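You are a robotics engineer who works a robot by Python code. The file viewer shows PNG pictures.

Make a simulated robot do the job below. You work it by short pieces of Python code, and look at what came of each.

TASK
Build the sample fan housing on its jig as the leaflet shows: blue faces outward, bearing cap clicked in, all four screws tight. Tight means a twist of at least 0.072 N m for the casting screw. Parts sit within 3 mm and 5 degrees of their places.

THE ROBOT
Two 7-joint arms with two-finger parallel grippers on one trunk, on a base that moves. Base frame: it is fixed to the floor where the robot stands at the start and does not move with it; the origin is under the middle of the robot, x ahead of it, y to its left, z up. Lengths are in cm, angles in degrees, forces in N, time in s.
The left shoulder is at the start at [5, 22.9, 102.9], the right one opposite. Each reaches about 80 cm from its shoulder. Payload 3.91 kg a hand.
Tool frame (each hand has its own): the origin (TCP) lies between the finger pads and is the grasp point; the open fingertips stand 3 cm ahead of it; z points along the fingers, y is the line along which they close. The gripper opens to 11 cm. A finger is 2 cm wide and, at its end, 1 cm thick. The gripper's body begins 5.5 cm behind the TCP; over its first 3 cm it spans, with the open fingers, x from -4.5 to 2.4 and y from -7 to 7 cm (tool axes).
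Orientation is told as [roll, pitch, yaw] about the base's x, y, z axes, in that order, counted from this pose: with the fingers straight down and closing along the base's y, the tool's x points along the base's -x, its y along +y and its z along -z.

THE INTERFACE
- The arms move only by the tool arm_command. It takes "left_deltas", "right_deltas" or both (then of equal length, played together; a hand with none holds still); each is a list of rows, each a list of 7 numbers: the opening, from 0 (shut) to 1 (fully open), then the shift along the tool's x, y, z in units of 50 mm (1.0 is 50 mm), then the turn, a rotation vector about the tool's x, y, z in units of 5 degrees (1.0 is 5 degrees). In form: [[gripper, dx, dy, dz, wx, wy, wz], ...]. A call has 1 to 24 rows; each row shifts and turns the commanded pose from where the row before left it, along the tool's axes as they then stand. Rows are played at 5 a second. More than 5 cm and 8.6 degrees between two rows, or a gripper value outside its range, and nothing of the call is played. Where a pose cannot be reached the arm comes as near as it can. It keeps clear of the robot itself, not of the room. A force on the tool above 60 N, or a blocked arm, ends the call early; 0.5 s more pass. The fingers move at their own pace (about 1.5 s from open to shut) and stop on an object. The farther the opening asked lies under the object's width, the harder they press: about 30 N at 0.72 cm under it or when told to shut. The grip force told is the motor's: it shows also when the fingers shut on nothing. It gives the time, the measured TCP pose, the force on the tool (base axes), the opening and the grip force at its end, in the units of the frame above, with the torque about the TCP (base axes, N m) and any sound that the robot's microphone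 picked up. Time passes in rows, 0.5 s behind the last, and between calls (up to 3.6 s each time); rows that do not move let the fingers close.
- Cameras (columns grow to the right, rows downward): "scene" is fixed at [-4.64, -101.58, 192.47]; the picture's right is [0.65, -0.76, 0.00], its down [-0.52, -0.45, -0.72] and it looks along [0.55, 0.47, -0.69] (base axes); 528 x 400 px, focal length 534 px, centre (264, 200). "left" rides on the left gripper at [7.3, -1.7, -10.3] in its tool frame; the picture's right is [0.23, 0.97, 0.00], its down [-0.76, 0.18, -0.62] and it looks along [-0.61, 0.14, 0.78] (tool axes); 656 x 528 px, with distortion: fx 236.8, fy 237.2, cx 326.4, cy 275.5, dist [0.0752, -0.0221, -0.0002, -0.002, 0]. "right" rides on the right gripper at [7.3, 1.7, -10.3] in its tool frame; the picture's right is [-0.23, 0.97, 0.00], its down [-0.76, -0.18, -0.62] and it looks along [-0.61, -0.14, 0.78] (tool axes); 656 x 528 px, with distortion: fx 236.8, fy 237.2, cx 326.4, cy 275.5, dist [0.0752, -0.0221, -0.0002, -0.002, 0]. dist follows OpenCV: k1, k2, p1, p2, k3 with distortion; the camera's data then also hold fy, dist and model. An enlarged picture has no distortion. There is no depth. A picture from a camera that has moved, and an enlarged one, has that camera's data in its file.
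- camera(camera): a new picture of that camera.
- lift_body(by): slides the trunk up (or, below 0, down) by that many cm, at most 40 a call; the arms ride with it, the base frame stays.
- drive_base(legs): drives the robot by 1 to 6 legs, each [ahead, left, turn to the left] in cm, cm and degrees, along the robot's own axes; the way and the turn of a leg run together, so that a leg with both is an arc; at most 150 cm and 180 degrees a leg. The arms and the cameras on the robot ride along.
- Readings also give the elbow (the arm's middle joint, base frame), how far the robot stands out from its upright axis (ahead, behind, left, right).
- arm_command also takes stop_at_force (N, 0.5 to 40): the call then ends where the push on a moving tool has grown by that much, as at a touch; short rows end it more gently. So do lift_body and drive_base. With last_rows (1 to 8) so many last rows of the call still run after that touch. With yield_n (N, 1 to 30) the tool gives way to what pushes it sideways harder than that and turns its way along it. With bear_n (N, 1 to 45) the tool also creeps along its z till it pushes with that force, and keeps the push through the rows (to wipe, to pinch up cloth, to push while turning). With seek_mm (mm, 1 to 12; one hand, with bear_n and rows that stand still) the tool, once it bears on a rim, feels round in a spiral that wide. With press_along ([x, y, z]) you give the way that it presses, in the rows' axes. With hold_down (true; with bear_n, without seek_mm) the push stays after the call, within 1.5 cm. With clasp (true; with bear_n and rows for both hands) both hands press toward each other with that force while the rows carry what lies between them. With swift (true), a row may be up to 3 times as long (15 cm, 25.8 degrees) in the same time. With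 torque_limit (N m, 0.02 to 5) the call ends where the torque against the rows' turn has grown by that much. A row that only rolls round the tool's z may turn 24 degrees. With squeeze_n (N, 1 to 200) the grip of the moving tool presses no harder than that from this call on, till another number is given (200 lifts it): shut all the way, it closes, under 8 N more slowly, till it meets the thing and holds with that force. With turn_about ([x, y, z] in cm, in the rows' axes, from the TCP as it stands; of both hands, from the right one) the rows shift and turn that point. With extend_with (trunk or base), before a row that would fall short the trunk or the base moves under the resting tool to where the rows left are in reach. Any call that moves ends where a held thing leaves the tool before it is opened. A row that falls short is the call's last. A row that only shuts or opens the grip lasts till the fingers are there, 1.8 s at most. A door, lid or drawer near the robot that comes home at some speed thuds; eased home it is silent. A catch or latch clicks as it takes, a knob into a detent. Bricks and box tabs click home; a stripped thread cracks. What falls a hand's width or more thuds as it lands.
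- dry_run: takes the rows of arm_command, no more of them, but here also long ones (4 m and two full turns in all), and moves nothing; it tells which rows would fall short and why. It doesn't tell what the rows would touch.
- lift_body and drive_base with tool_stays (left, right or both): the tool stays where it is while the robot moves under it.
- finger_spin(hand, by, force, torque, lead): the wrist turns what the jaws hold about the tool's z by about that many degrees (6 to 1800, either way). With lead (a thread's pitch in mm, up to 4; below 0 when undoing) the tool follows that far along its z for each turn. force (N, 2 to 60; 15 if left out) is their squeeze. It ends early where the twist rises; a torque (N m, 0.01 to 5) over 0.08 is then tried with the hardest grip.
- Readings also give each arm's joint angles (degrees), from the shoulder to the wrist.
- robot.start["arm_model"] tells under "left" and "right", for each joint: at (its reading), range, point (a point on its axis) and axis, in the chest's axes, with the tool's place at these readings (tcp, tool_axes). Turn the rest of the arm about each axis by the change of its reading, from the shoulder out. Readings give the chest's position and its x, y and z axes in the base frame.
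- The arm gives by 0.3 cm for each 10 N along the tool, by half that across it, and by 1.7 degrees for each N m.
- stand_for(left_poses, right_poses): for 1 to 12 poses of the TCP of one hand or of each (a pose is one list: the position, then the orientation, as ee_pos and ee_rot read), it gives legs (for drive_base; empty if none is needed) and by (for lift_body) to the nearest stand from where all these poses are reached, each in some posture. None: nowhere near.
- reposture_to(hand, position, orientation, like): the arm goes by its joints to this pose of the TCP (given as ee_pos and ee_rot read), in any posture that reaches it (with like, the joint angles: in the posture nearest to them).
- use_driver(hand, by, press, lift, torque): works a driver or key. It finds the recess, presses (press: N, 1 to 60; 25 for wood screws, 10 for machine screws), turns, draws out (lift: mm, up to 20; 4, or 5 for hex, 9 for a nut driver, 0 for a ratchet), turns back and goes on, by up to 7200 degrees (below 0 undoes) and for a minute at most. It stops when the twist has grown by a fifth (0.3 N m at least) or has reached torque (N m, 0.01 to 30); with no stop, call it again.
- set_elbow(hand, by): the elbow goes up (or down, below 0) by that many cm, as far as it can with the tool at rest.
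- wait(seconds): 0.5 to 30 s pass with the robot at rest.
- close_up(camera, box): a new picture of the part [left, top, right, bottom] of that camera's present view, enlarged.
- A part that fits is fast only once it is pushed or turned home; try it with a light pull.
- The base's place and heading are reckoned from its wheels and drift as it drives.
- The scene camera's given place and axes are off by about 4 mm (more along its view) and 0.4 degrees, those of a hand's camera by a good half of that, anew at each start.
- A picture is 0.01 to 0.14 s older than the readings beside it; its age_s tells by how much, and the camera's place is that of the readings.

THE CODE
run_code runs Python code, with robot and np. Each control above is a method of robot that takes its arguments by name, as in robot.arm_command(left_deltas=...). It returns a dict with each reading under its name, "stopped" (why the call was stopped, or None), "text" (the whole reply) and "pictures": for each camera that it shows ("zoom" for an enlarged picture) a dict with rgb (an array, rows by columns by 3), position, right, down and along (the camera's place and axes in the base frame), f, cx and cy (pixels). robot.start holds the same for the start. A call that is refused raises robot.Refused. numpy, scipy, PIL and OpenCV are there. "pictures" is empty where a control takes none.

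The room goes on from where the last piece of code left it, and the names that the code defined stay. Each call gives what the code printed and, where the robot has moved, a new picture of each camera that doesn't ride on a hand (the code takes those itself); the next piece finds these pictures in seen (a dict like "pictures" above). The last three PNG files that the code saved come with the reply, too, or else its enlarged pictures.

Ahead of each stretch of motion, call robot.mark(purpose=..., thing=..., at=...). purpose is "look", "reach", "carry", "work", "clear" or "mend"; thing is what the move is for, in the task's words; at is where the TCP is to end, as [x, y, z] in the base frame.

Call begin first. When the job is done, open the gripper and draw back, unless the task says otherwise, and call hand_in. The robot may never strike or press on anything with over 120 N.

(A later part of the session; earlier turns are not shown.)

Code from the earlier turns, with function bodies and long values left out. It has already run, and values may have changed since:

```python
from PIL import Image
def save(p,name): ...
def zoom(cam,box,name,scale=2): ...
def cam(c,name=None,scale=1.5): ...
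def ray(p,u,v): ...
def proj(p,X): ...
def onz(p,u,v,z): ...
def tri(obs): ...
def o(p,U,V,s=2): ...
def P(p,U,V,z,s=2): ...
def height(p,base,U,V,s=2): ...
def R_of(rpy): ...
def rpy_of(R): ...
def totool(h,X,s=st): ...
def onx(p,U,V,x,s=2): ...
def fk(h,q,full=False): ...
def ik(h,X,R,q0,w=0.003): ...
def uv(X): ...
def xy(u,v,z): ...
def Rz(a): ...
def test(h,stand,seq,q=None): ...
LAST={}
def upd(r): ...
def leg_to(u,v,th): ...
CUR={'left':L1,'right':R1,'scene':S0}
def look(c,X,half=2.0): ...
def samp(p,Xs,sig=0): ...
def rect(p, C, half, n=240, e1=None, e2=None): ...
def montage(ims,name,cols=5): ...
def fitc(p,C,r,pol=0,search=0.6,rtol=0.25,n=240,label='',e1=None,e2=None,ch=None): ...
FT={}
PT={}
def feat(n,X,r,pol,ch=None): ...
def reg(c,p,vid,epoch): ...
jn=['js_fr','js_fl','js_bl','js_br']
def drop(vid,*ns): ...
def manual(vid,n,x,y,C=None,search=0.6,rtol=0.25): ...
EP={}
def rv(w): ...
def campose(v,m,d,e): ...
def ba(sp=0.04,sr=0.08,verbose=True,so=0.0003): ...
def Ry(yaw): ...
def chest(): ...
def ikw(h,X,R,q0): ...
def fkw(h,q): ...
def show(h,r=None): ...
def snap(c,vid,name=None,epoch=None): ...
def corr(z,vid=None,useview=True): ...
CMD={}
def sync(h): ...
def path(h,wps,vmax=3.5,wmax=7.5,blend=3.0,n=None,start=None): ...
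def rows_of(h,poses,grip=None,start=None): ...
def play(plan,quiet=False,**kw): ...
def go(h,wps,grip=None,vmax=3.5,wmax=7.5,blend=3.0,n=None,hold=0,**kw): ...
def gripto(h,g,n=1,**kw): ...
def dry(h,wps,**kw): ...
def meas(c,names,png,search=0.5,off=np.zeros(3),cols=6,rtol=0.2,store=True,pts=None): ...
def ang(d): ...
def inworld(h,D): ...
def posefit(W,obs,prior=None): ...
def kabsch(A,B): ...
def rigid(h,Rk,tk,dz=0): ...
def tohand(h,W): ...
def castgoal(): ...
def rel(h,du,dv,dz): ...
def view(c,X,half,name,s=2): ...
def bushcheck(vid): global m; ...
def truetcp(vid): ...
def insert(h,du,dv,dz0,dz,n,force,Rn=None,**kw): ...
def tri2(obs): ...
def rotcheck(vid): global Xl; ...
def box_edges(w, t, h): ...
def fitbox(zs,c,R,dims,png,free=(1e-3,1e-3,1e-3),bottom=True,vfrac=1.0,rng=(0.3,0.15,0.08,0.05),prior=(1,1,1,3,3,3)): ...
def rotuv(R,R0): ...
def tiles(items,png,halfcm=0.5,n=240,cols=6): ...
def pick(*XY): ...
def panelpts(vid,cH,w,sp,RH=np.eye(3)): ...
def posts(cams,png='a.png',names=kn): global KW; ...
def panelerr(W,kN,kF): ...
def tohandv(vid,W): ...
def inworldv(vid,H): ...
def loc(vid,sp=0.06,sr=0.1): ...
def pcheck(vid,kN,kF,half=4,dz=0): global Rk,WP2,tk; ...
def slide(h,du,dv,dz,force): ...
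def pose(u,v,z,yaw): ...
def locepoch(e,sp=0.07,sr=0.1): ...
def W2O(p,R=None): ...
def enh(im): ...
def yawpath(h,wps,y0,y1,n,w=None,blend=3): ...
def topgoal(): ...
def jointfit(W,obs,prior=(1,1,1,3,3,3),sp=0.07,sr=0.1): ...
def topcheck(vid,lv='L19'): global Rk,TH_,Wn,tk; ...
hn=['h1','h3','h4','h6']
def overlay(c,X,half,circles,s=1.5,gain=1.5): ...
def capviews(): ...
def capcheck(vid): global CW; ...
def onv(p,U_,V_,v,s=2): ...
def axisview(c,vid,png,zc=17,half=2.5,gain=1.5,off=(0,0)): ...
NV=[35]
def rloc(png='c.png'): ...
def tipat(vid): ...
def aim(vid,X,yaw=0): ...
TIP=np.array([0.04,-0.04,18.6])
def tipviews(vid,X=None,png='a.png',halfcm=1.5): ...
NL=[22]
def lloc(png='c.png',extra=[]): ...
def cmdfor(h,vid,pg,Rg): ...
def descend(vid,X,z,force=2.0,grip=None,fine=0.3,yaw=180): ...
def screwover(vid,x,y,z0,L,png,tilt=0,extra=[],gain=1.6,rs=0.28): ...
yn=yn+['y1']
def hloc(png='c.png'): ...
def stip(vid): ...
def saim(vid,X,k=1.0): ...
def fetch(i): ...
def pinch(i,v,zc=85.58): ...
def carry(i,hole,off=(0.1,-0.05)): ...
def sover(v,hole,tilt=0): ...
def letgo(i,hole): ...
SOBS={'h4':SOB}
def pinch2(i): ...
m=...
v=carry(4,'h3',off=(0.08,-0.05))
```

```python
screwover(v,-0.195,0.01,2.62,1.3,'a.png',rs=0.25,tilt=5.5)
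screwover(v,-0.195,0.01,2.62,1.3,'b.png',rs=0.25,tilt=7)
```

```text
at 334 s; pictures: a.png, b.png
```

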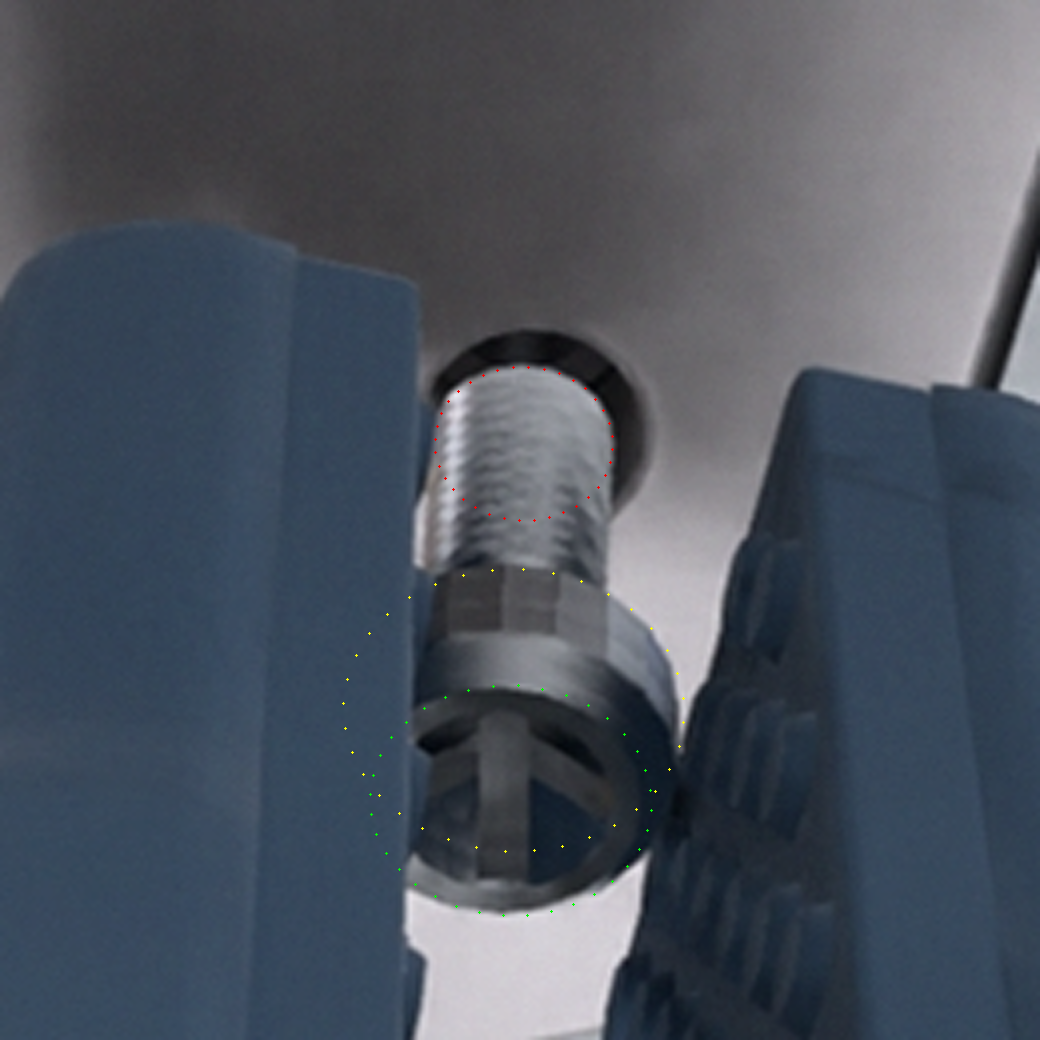

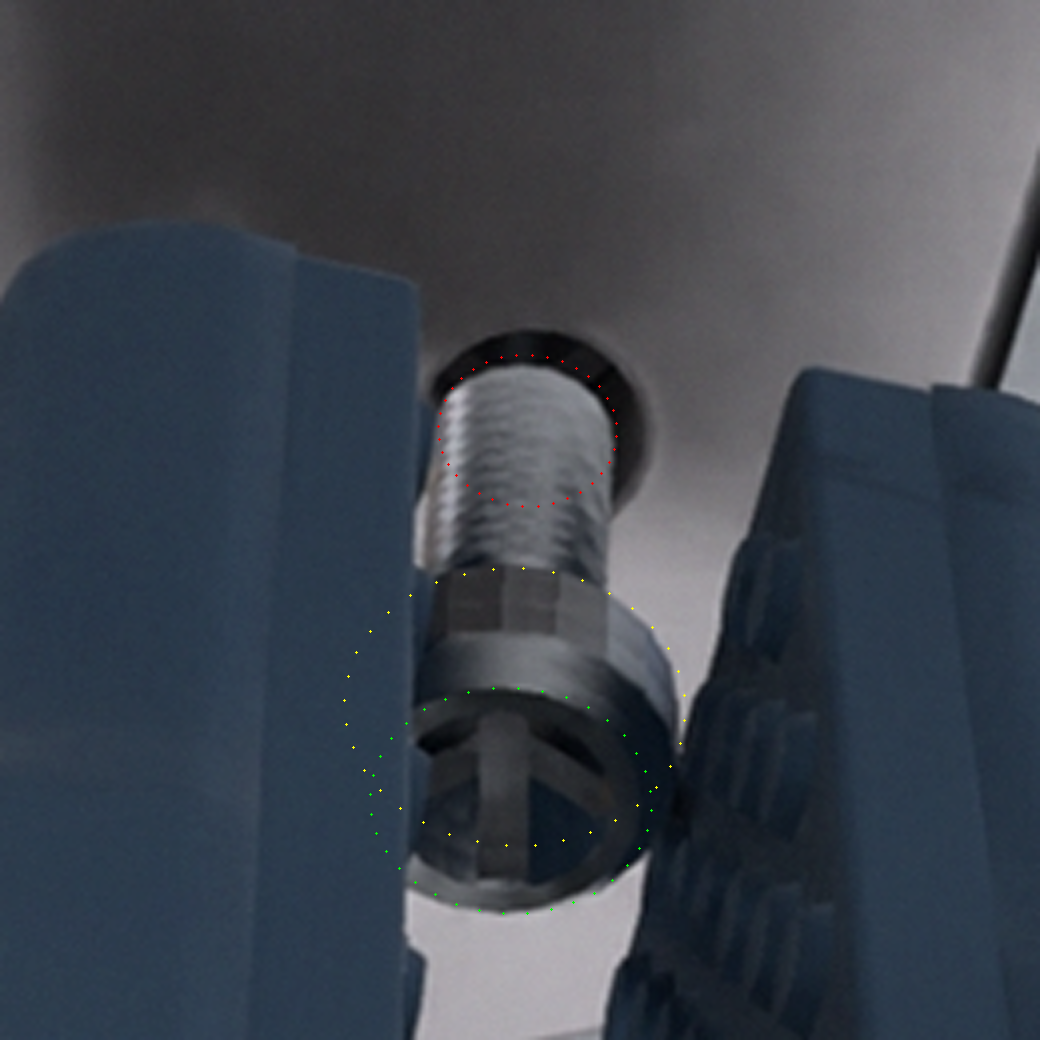

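```python
SH=np.array([-0.026,0.01,4.31]);PT['h3']=PT['h3']+xy(-0.016,0.03,0)
RG4=Ry(180)@rv([0,-5.7,0])
def saim(vid,X,k=1.0,Rg=None):
    Rg=Ry(180) if Rg is None else Rg;e=stip(vid)-X;e[2]=0
    return cmdfor('left',vid,X+(1-k)*e-Rg@SH,Rg)
go('left',[saim(v,PT['h3']+[0,0,0.25],0.7,RG4)],n=3)
v=hloc();print(uv(stip(v)-PT['h3']))
def so4(v): screwover(v,-0.195,0.01,2.62,1.3,'b.png',rs=0.25,tilt=5.7,extra=[(PT['h3'],0.335)])
so4(v)
```

```text
left t 335.1 uvz [82.91 -9.62 99.83] yaw -179.9 lean [-5.49  0.19] F [-0.4 -0.4  0.4] T [-0.   -0.02 -0.02] w 0.82 g 13.8 q [105, 40, -112, 114, -79, 77, 69] stop: None
   > left joints allow a turn about the tool's z of: [240.0, -110.0]
L55 8 marks [-0.085  0.067 -0.001 -0.082 -0.021 -0.033] cost 3.3
[ 0.072 -0.098  0.288]
at 335 s; pictures: scene, c.png, b.png
```

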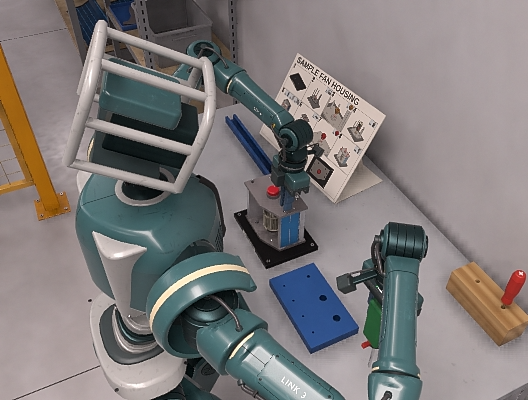

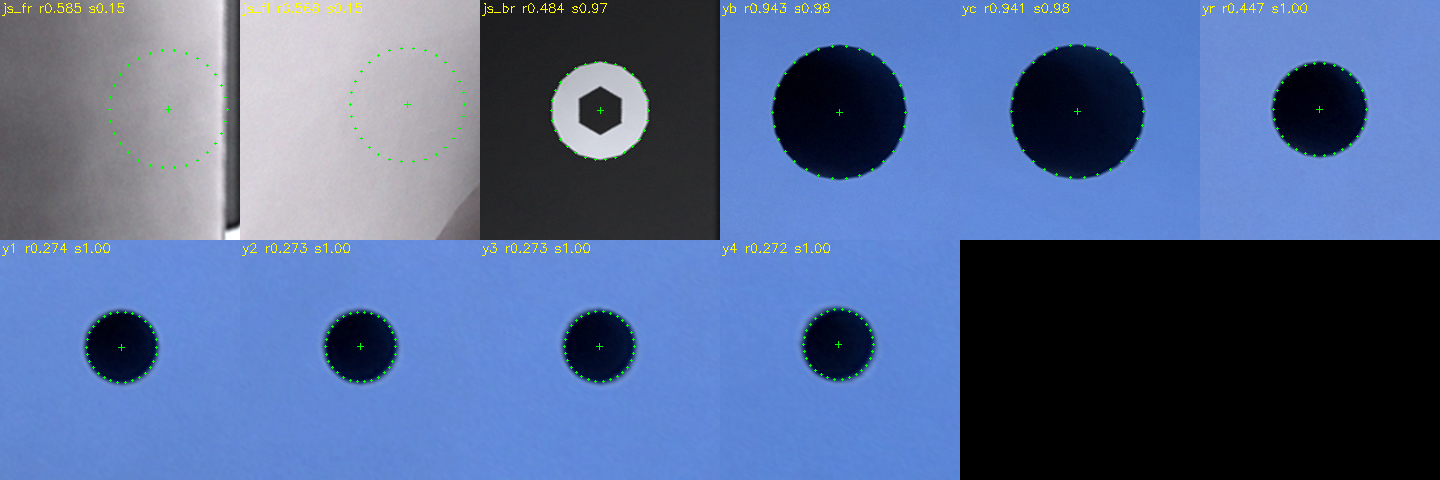

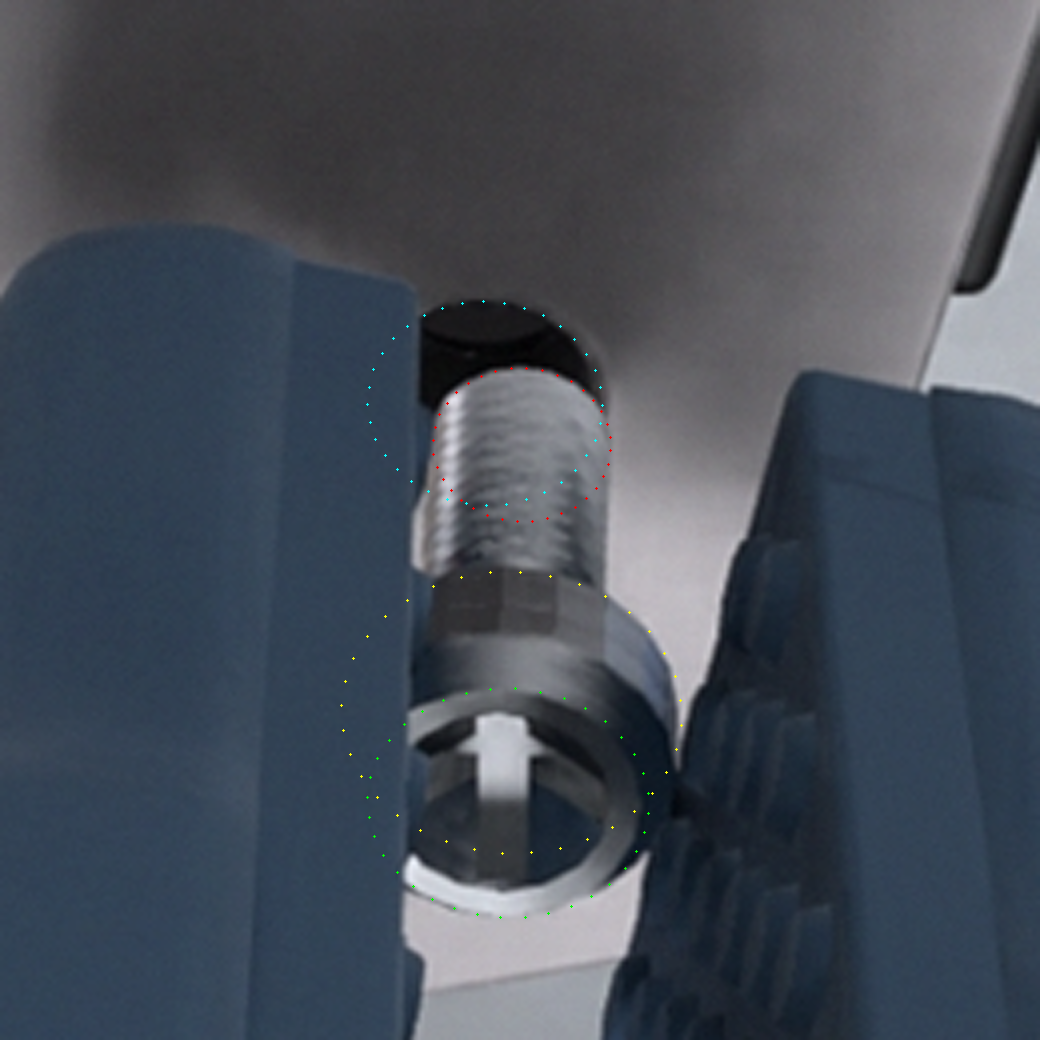

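```python
play({'left':([rel('left',-0.04,0.08,-0.18)],None)})
v=hloc();e=uv(stip(v)-PT['h3']);print(e)
if np.hypot(e[0],e[1])<0.085:
    insert('left',-e[0]*0.7,-e[1]*0.7,0.05,e[2]+0.95,6,1.5)
    v=hloc();print(uv(stip(v)-PT['h3']))
so4(v)
```

```text
left t 335.6 uvz [82.83 -9.46 99.49] yaw -179.8 lean [-5.39  0.08] F [-0.1  0.3 -0.5] T [ 0.02 -0.    0.  ] w 0.82 g 13.1 q [104, 41, -112, 114, -79, 76, 69] stop: None
   > left joints allow a turn about the tool's z of: [240.0, -110.0]
L56 8 marks [-0.053 -0.045  0.01  -0.08  -0.045 -0.074] cost 2.1
[0.073 0.004 0.072]
left t 337.8 uvz [82.75 -9.47 98.56] yaw -179.9 lean [-5.29 -0.01] F [ 0.3 -2.7 -1.2] T [-0.05 -0.01  0.07] w 0.82 g 13.4 q [103, 41, -112, 114, -81, 76, 69] stop: stopped in row 7 (left hand): the force on the tool changed by as much as was asked; the commanded pose now lies on the row's line, as far along as the tool got
   > left joints allow a turn about the tool's z of: [240.0, -100.0]
   > stopped in row 7 (left hand): the force on the tool changed by as much as was asked; the commanded pose now lies on the row's line, as far along as the tool got
L57 8 marks [-0.041 -0.049  0.02  -0.08   0.002 -0.02 ] cost 1.9
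[ 0.023  0.061 -0.89 ]
at 338 s; pictures: scene, c.png, b.png
```

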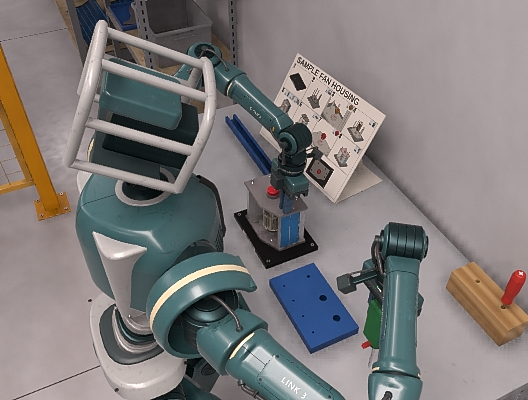

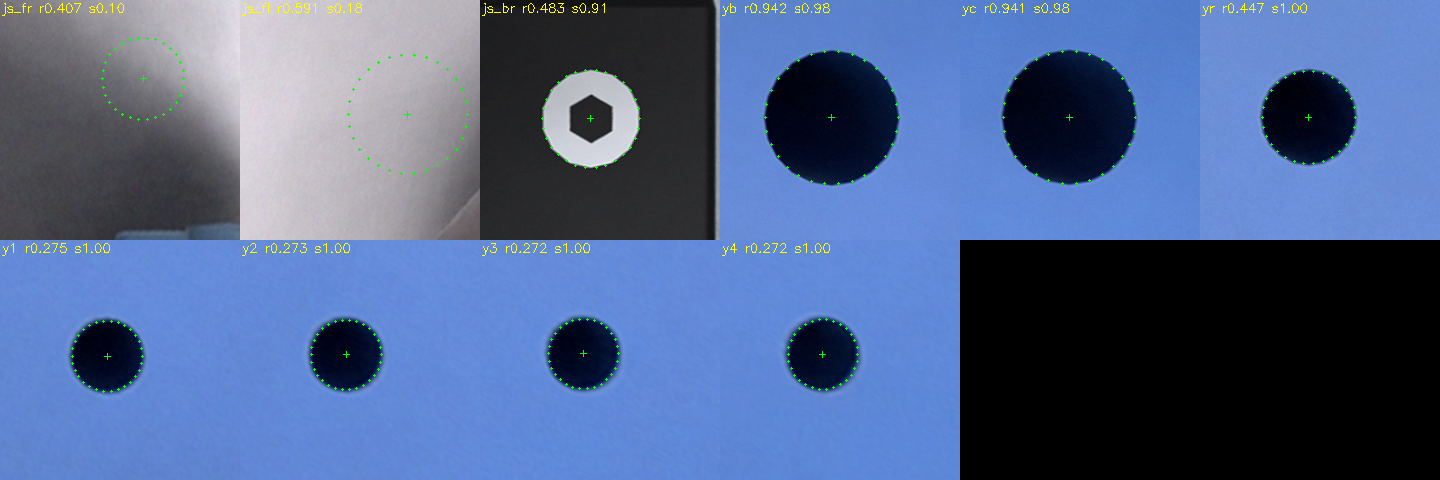

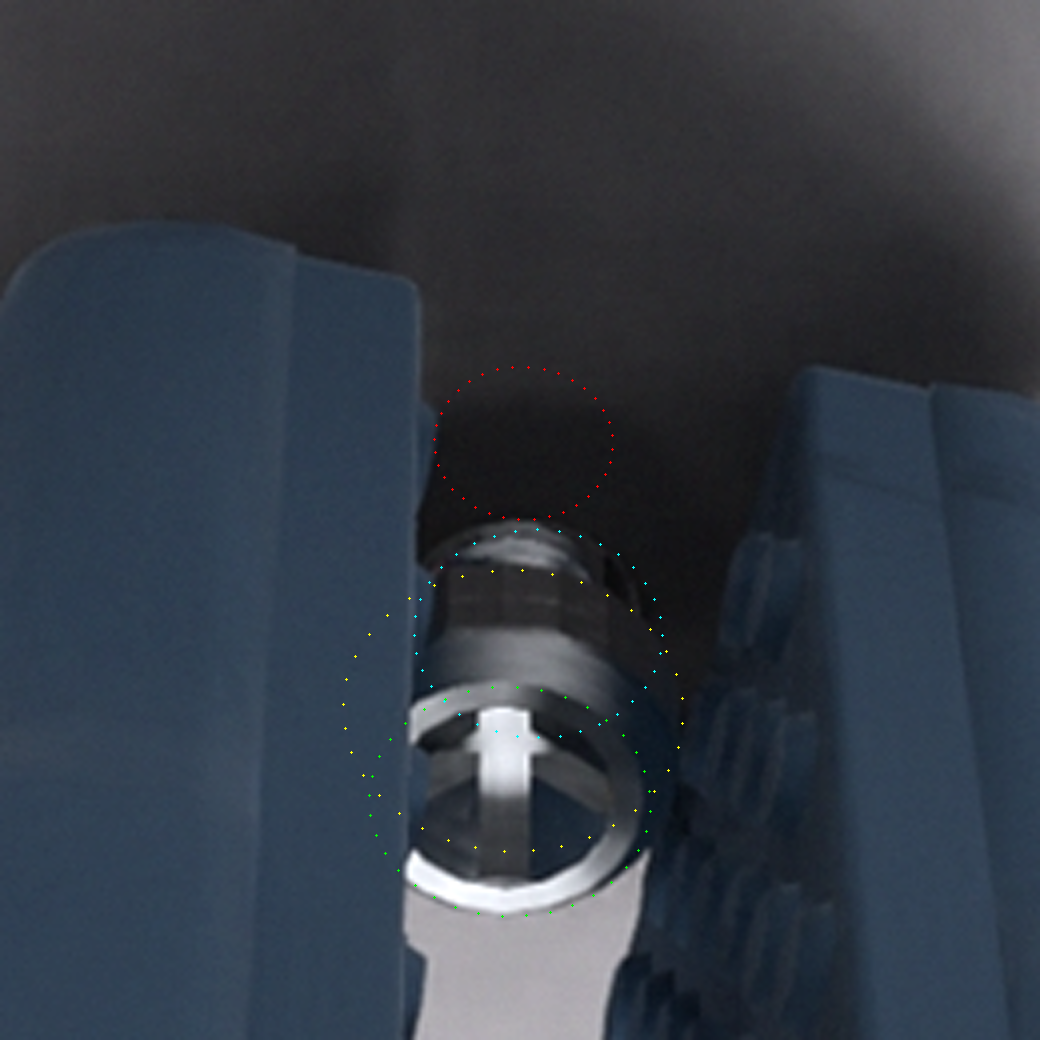

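```python
letgo(4,'h3')
snap('scene','S4');S=corr(CUR['scene']) if 'vid' in CUR['scene'] else CUR['scene']
def ray0(px,py,z=80):
    d=S['along']+S['right']*(px-264)/534+S['down']*(py-200)/534;return uv(S['position']+d*(z-S['position'][2])/d[2])
print('leaflet foot',ray0(260,133),ray0(335,203),ray0(382,182),'rack',ray0(226,118),ray0(272,175))
for hh in hn:
    print(hh);dry('right',[(W2O(xy(78.7,-45,118))[0],None),(W2O(PT[hh]+[0,0,20])[0],Ry(0))],vmax=20,wmax=30)
```

```text
left t 338.4 uvz [82.77 -9.46 98.55] yaw -179.9 lean [-5.39 -0.01] F [-0.7 -0.7 -0.1] T [ 0.01 -0.03  0.  ] w 1.85 g 0.0 q [103, 41, -112, 114, -81, 76, 69] stop: None
   > left_mean force: [-0.01, -0.8, -0.28]
   > left joints allow a turn about the tool's z of: [240.0, -100.0]
L58 8 marks [-0.037 -0.052  0.024 -0.073  0.018 -0.024] cost 2.3
[-0.013  0.077  0.75 ] (np.float64(0.820019363595248), np.float64(0.36533357629980123))
leaflet foot [99.815 41.993 80.   ] [105.138   0.387  80.   ] [123.353   2.128  80.   ] rack [92.614 55.507 80.   ] [93.721 20.163 80.   ]
h1
right hand would fall short: row 4, 5 (row 4: the arm would meet the other arm; short by 4.9 cm and 0.0 degrees; no clear posture reaches the last pose from here; it does with the base 7.1 cm ahead and 7.1 to the left and the trunk moved by -15.0; with extend_with the robot looks for a place from which the rows are in reach)
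h3
right hand would fall short: row 4, 5 (row 4: the arm would meet the other arm; short by 1.9 cm and 0.0 degrees; the last pose is in reach with the trunk moved by -15.0 cm; with extend_with the robot looks for a place from which the rows are in reach)
h4
right hand would fall short: row 4, 5 (row 4: the arm would meet the other arm; short by 11.0 cm and 0.0 degrees; no clear posture reaches the last pose from here; it does with the base 0.0 cm ahead and 20.0 to the left; with extend_with the robot looks for a place from which the rows are in reach)
h6
right hand would fall short: row 4, 5 (row 4: the arm would meet the other arm; short by 12.3 cm and 0.0 degrees; no clear posture reaches the last pose from here; it does with the base 14.1 cm ahead and 14.1 to the left; with extend_with the robot looks for a place from which the rows are in reach)
at 338 s; pictures: scene, c.png, a.png
```

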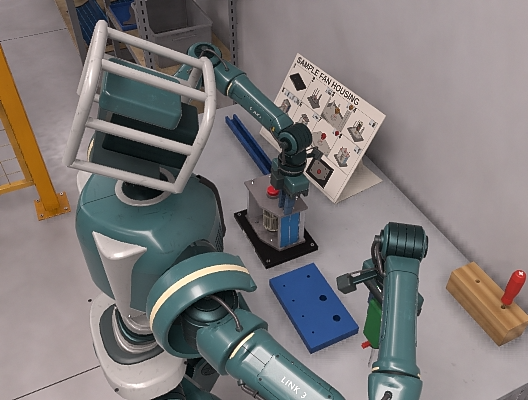

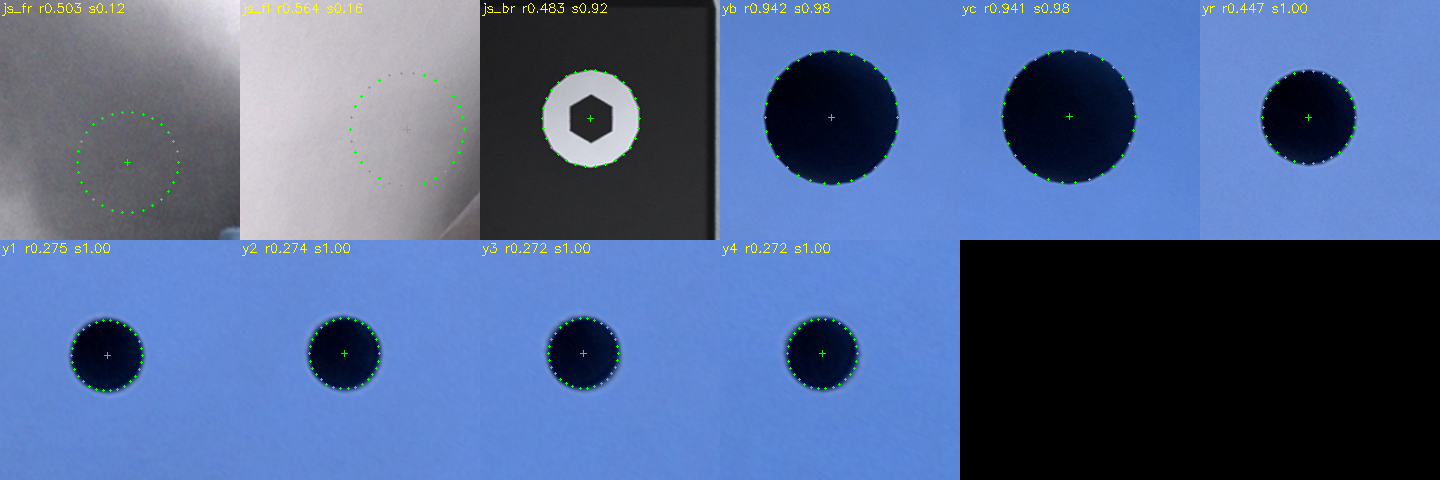

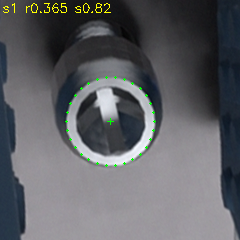

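```python
c=uv(CMD['left'][0]);Rp=W2O(xy(0,0,0),Ry(250))[1]
wps=[(xy(c[0]+0.3,c[1],102.5),None),(xy(92,-1,106),Rp)]
dry('left',wps,blend=2)
robot.mark(purpose='clear',thing='casting screw 4',at=xy(92,-1,106).tolist())
go('left',wps,blend=2,wmax=7.0)
v=hloc()
HD={h:PT[h]+[0,0,0.76] for h in hn}
for h in hn: FT['H'+h]=FT['s1']
def heads(c,png,**kw):
    m=meas(c,['H'+h for h in hn],png,store=False,pts={'H'+h:HD[h] for h in hn},**kw);return {k[1:]:m[k] for k in m}
m=heads('left','a.png')
for h in m:
    print(h,uv(m[h][0]-PT[h]),m[h][2:]);X,r=tri2(SOBS[h]+[(v,m[h][1])]);print('   ',uv(X-PT[h]),r)
view('scene',xy(83,-3,95),6,'b.png',2);cam('left','c.png')
```

```text
every row is in reach
left t 341.4 uvz [ 92.11  -0.91 106.28] yaw -109.9 lean [-0.38 -0.18] F [ 0.5  0.6 -0.8] T [ 0.01 -0.02 -0.03] w 1.85 g 0.0 q [112, 46, -113, 97, -75, 82, 116] stop: None
   > left joints allow a turn about the tool's z of: [290.0, -60.0]
L59 4 marks [-0.099 -0.117 -0.012 -0.001  0.013 -0.034] cost 3.4
h1 [0.421 0.265 0.76 ] (np.float64(0.1776122743379443), np.float64(0.2787953461248942))
    [0.244 0.136 0.809] [0.215, 0.215]
h3 [0.01  0.044 0.76 ] (np.float64(0.8728939593929879), np.float64(0.3678319220092052))
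    [0.038 0.087 0.817] [0.003, 0.003]
h4 [0.019 0.101 0.76 ] (np.float64(0.959381566408707), np.float64(0.36548742545933555))
    [0.084 0.075 0.871] [0.038, 0.038]
h6 [0.017 0.084 0.76 ] (np.float64(0.9399652169250341), np.float64(0.3672330784388133))
    [-0.023  0.034  0.656] [0.026, 0.026]
at 341 s; pictures: scene, a.png, b.png, c.png
```

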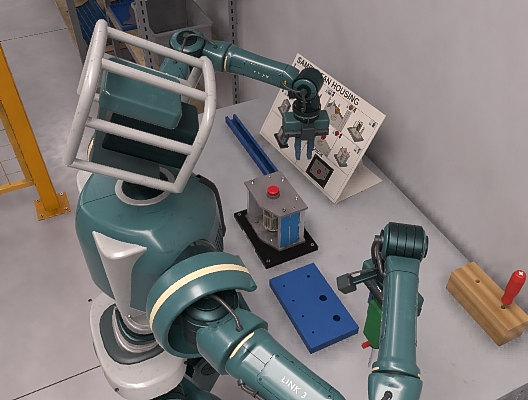

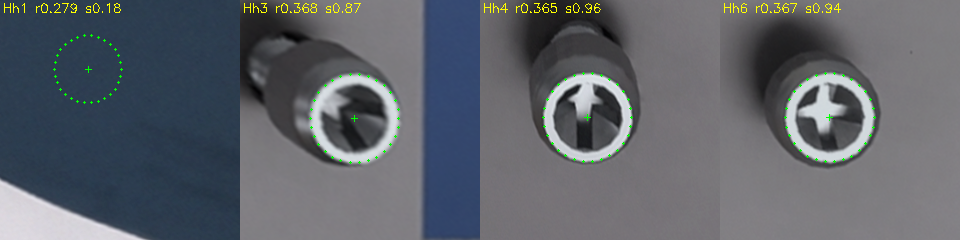

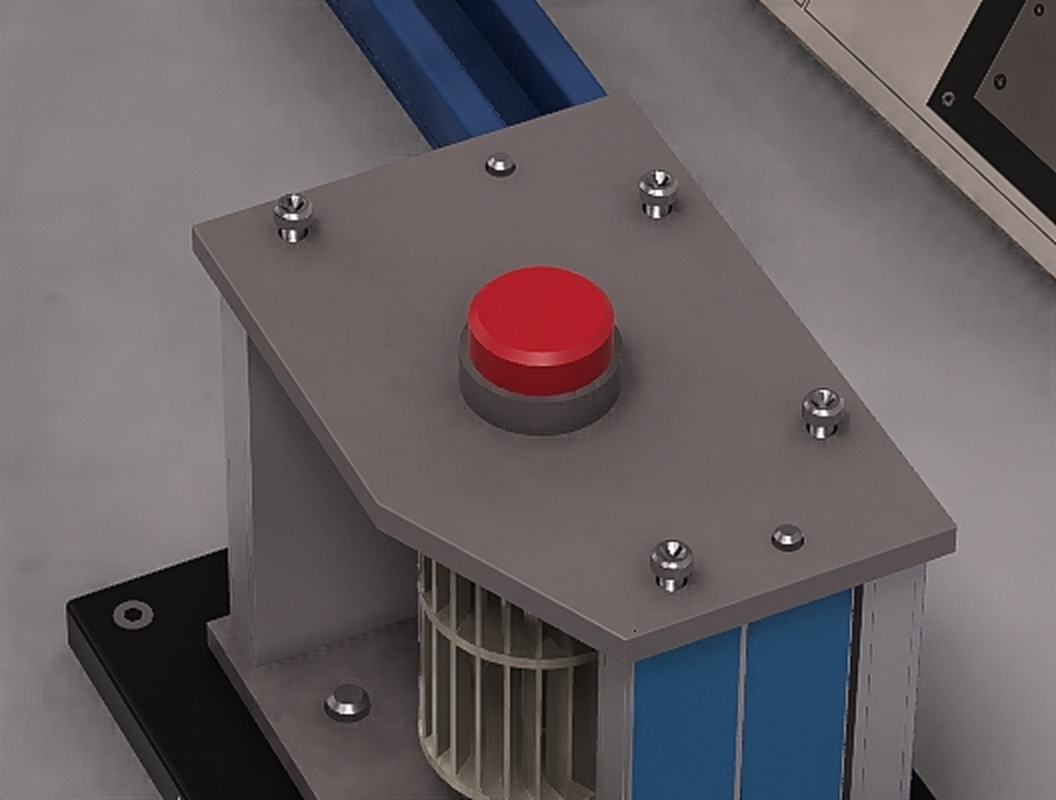

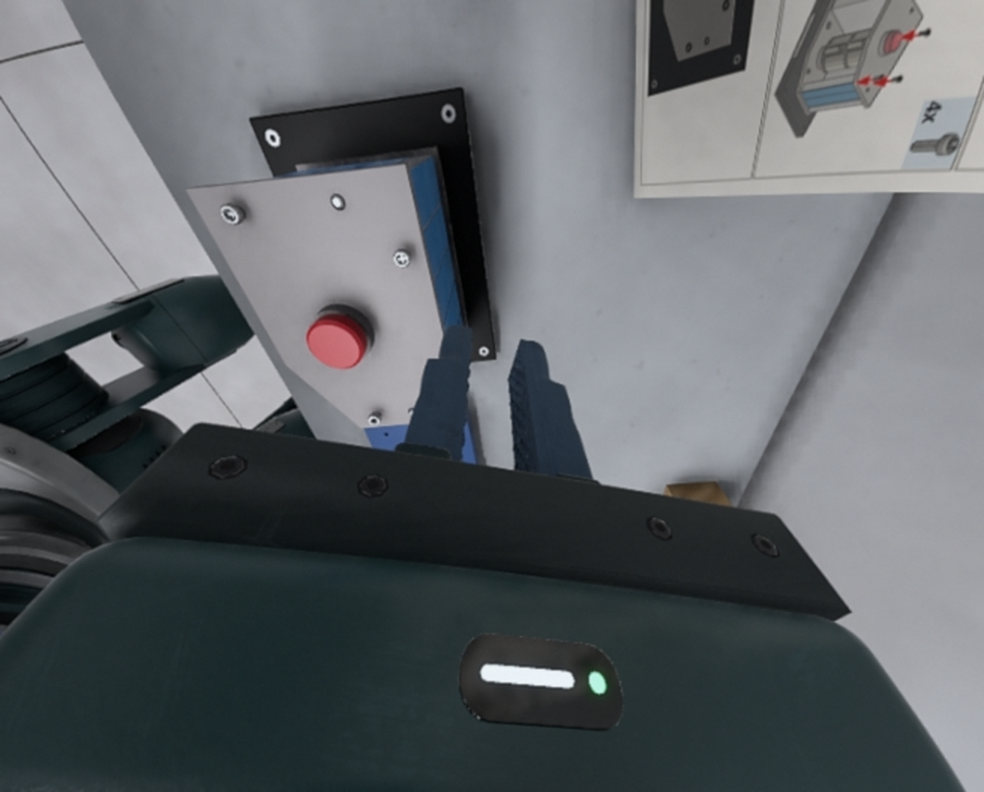

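```python
robot.mark(purpose='carry',thing='electric driver to the casting screws',at=(PT['h3']+[0,0,20]).tolist())
leg=leg_to(46,-25,34);print(leg)
r=upd(robot.drive_base(legs=[leg]));sync('left');sync('right');show('left');show('right');print(LAST['robot x, y, heading'])
EPOCH=6;EP[6]=EP[5].copy()
NV[0]+=1;rv_='R%d'%NV[0];snap('right',rv_,'a.png');meas('right',jn+yn,'c.png',search=0.9)
NL[0]+=1;lv_='L%d'%NL[0];snap('left',lv_,'b.png');meas('left',jn+yn,'d.png',search=0.9)
locepoch(6)
im=[Image.open(f) for f in('c.png','d.png')];W=Image.new('RGB',(max(i.width for i in im),sum(i.height for i in im)));W.paste(im[0],(0,0));W.paste(im[1],(0,im[0].height));W.save('c.png')
for f in('a.png','b.png','c.png'): Image.open(f).copy().save(f)
```

```text
[2.044840096034189, -1.15089034652008, 33.8]
left t 343.6 uvz [ 72.63  21.49 106.09] yaw -75.8 lean [-0.05 -0.22] F [ 0.1 -0.9 -0.6] T [-0.    0.03  0.01] w 1.85 g 0.1 q [112, 46, -113, 97, -75, 82, 116] stop: None
right t 343.6 uvz [ 91.67 -30.12 111.14] yaw 34.7 lean [-0.3  -0.09] F [-0.  -0.7 -3.6] T [-0.01 -0.   -0.04] w 4.2 g 29.8 q [90, 72, -70, 124, -78, 106, -127] stop: None
[32.25, -40.82, 10.9]
epoch 6 [-0.063 -0.341 -0.324] cost 1.1 R56 7 [-0.    -0.001  0.028 -0.021  0.002 -0.001]
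at 344 s; pictures: scene, a.png, b.png, c.png
```

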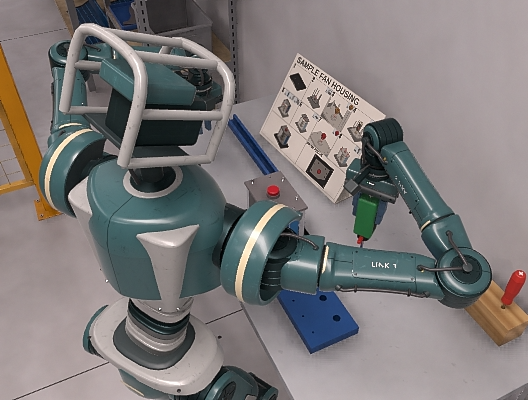

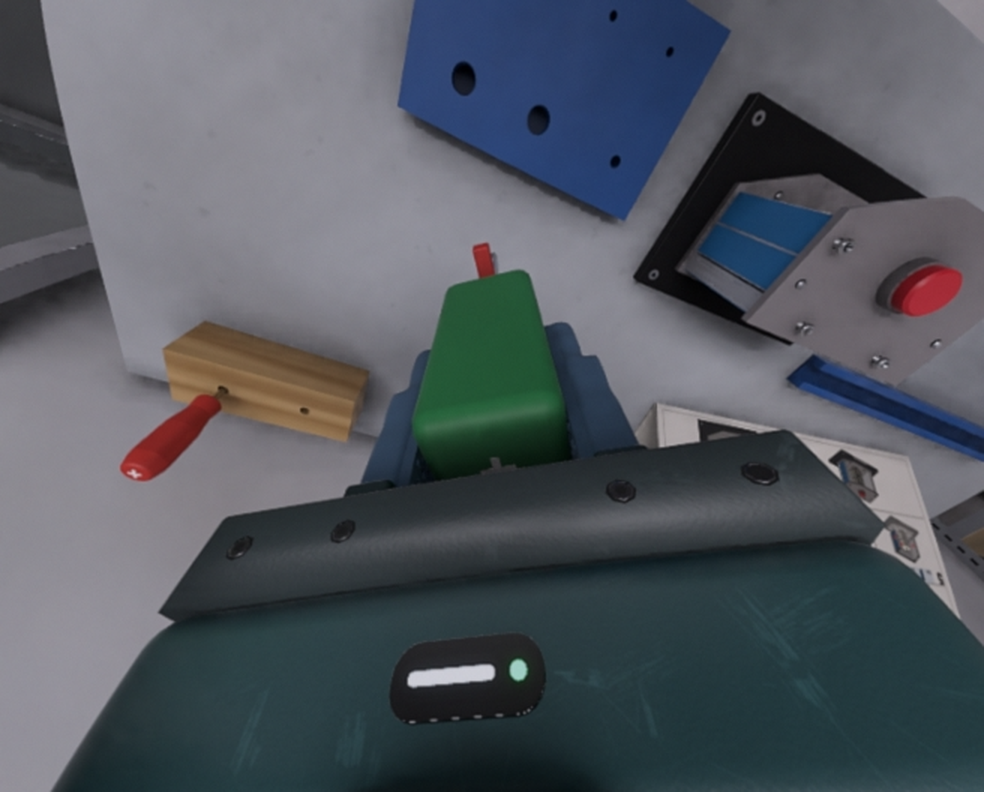

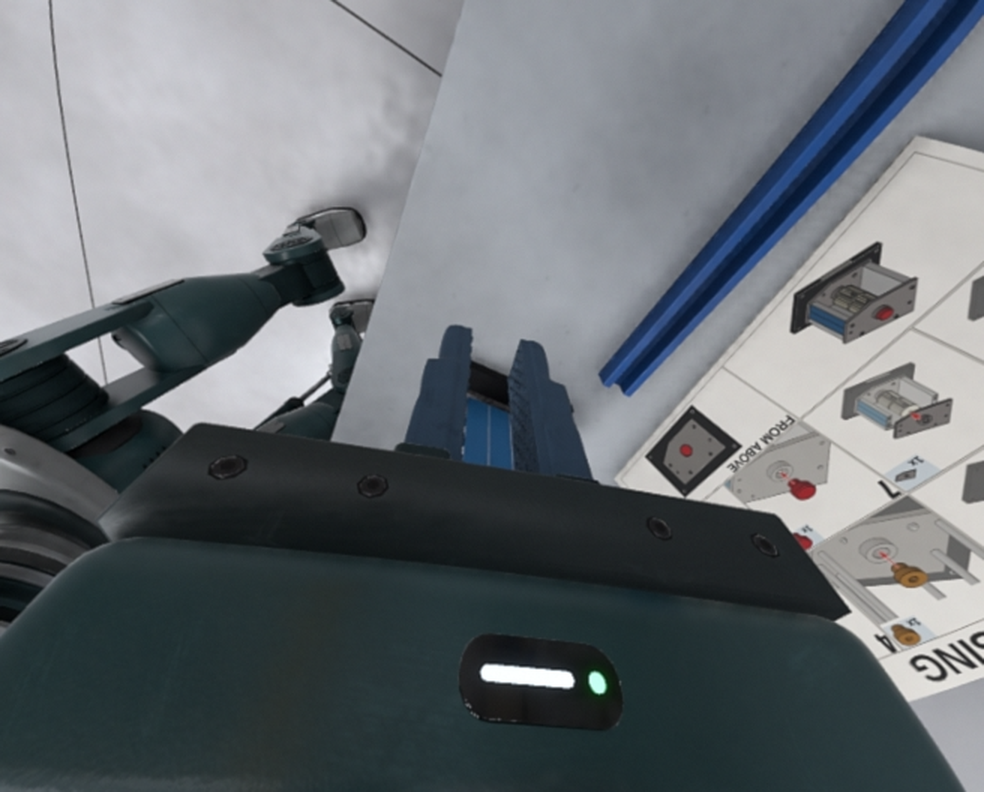

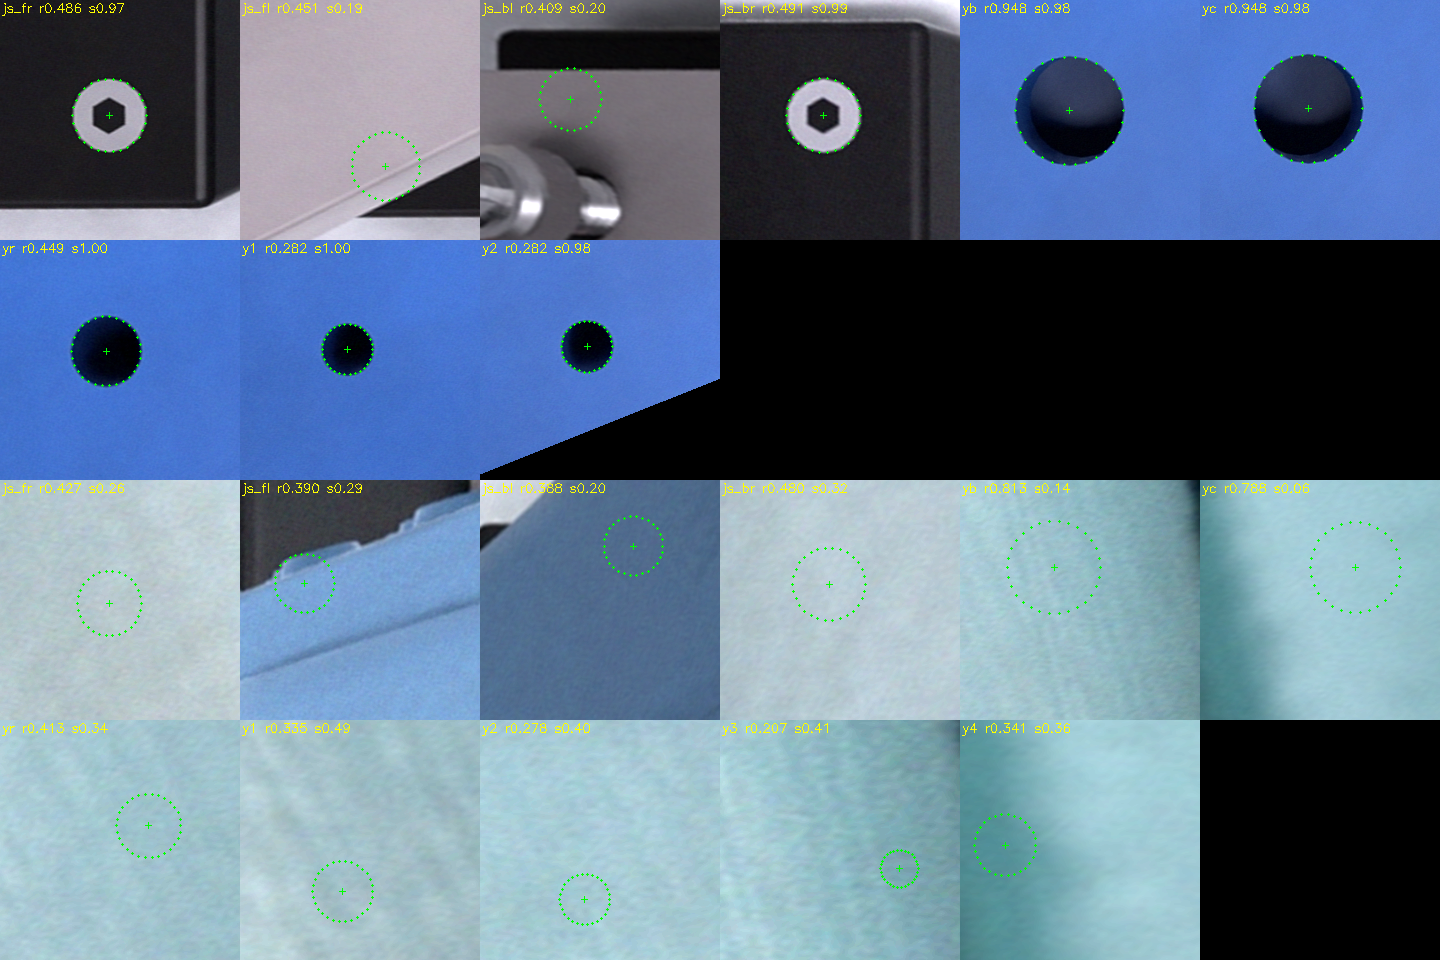

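```python
m=heads('right','a.png')
for h in m:
    print(h,uv(m[h][0]-PT[h]),m[h][2:]);X,r=tri2(SOBS[h]+[(rv_,m[h][1])]);print('   ',uv(X-PT[h]),r)
RLv=Ry(285)@rv([0,-40,0]);print(uv(RLv[:,2]))
dry('left',[(xy(75,17,105),RLv)])
for yw in(35,60,80):
  print(yw);dry('right',[(xy(89,-22,118),Ry((35+yw)/2))]+[(PT[hh]+[0,0,20],Ry(yw)) for hh in('h3','h6','h4','h1')],vmax=8,wmax=30,blend=0.01)
print(LAST['trunk travel'] if 'trunk travel' in LAST else [ (k,LAST[k]) for k in LAST if 'trunk' in k])
```

```text
h1 [-0.031  0.137  0.76 ] (np.float64(0.29061027413473295), np.float64(0.30333578625471125))
    [-0.008  0.044  0.818] [0.038, 0.038]
h3 [ 0.192 -0.338  0.76 ] (np.float64(0.26871877186296367), np.float64(0.2889864711522601))
    [ 0.041 -0.012  0.567] [0.167, 0.167]
h6 [-0.036 -0.109  0.76 ] (np.float64(0.2826093826679557), np.float64(0.2594515749010465))
    [-0.027  0.012  0.672] [0.001, 0.001]
[ 0.166 -0.621 -0.766]
every row is in reach
35
every row is in reach
60
every row is in reach
80
every row is in reach
[('trunk travel left (down, up)', [-42.9, 7.4])]
at 344 s; pictures: scene, a.png
```

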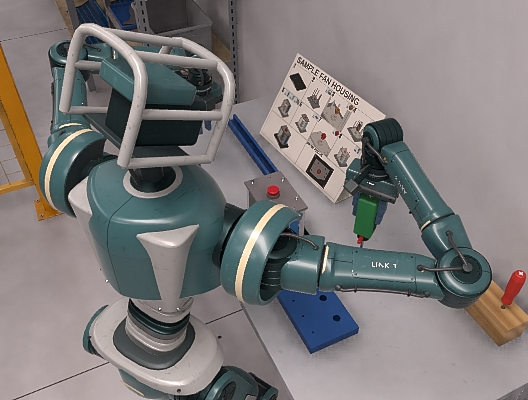

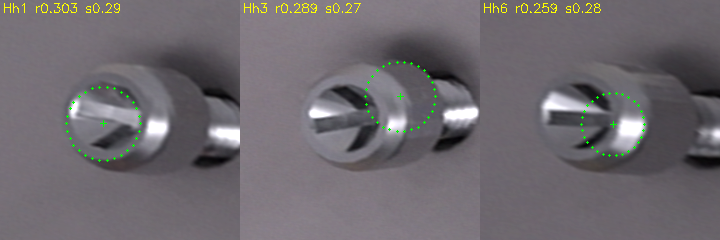

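```python
HD={h:PT[h]+xy(0.03,0.06,0.82) for h in hn}
YD=60
def tcpfor(X,yaw=None):
    Rg=Ry(YD if yaw is None else yaw);return W2O(X-Rg@TIP,Rg)
g=tcpfor(HD['h1']+[0,0,1.0])
robot.mark(purpose='carry',thing='electric driver to the casting screws',at=g[0].tolist())
pr=path('right',[(xy(91,-26,117.8),W2O(xy(0,0,0),Ry(42))[1]),(g[0]+[0,0,2.2],g[1]),g],vmax=3.0,blend=4)
pl=path('left',[(xy(75,17,105),RLv)],n=len(pr)-2)
play({'right':(pr,None),'left':(pl,0.9)})
def both():
    NV[0]+=1;a='R%d'%NV[0];snap('right',a);meas('right',jn+yn,'/tmp/c.png');loc(a)
    NL[0]+=1;b='L%d'%NL[0];snap('left',b);meas('left',jn+yn,'/tmp/d.png');loc(b);return a,b
rv_,lv_=both();print(uv(tipat(rv_)[0]-HD['h1']),tipat(rv_)[1])
cam('left','a.png');view('right',xy(84,-3,95),9,'b.png',2);tipviews(rv_,HD['h1'],'c.png')
```

```text
right t 346.5 uvz [ 87.39  -6.39 115.73] yaw 60.6 lean [-0.14 -0.04] F [ 0.1  0.  -3.8] T [-0.01 -0.02  0.  ] w 4.2 g 30.5 q [106, 26, -86, 94, -75, 100, -136] stop: None
   > left joints allow a turn about the tool's z of: [280.0, -90.0]
   > right joints allow a turn about the tool's z of: [340.0, -30.0]
left t 346.5 uvz [ 74.97  17.27 104.98] yaw -75.2 lean [  9.5  -35.58] F [ 0.   0.2 -0.8] T [-0.01 -0.    0.  ] w 9.92 g 0.0 q [96, 50, -101, 86, -46, 75, 98] stop: None
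   > left joints allow a turn about the tool's z of: [280.0, -90.0]
   > right joints allow a turn about the tool's z of: [340.0, -30.0]
R57 2 marks [-0.001  0.067 -0.005  0.113  0.002 -0.011] cost 1.2
L61 9 marks [ 0.079 -0.029  0.001  0.072  0.02   0.032] cost 2.3
[-0.078 -0.038  1.096] [-0.136  0.139]
at 346 s; pictures: scene, a.png, b.png, c.png
```

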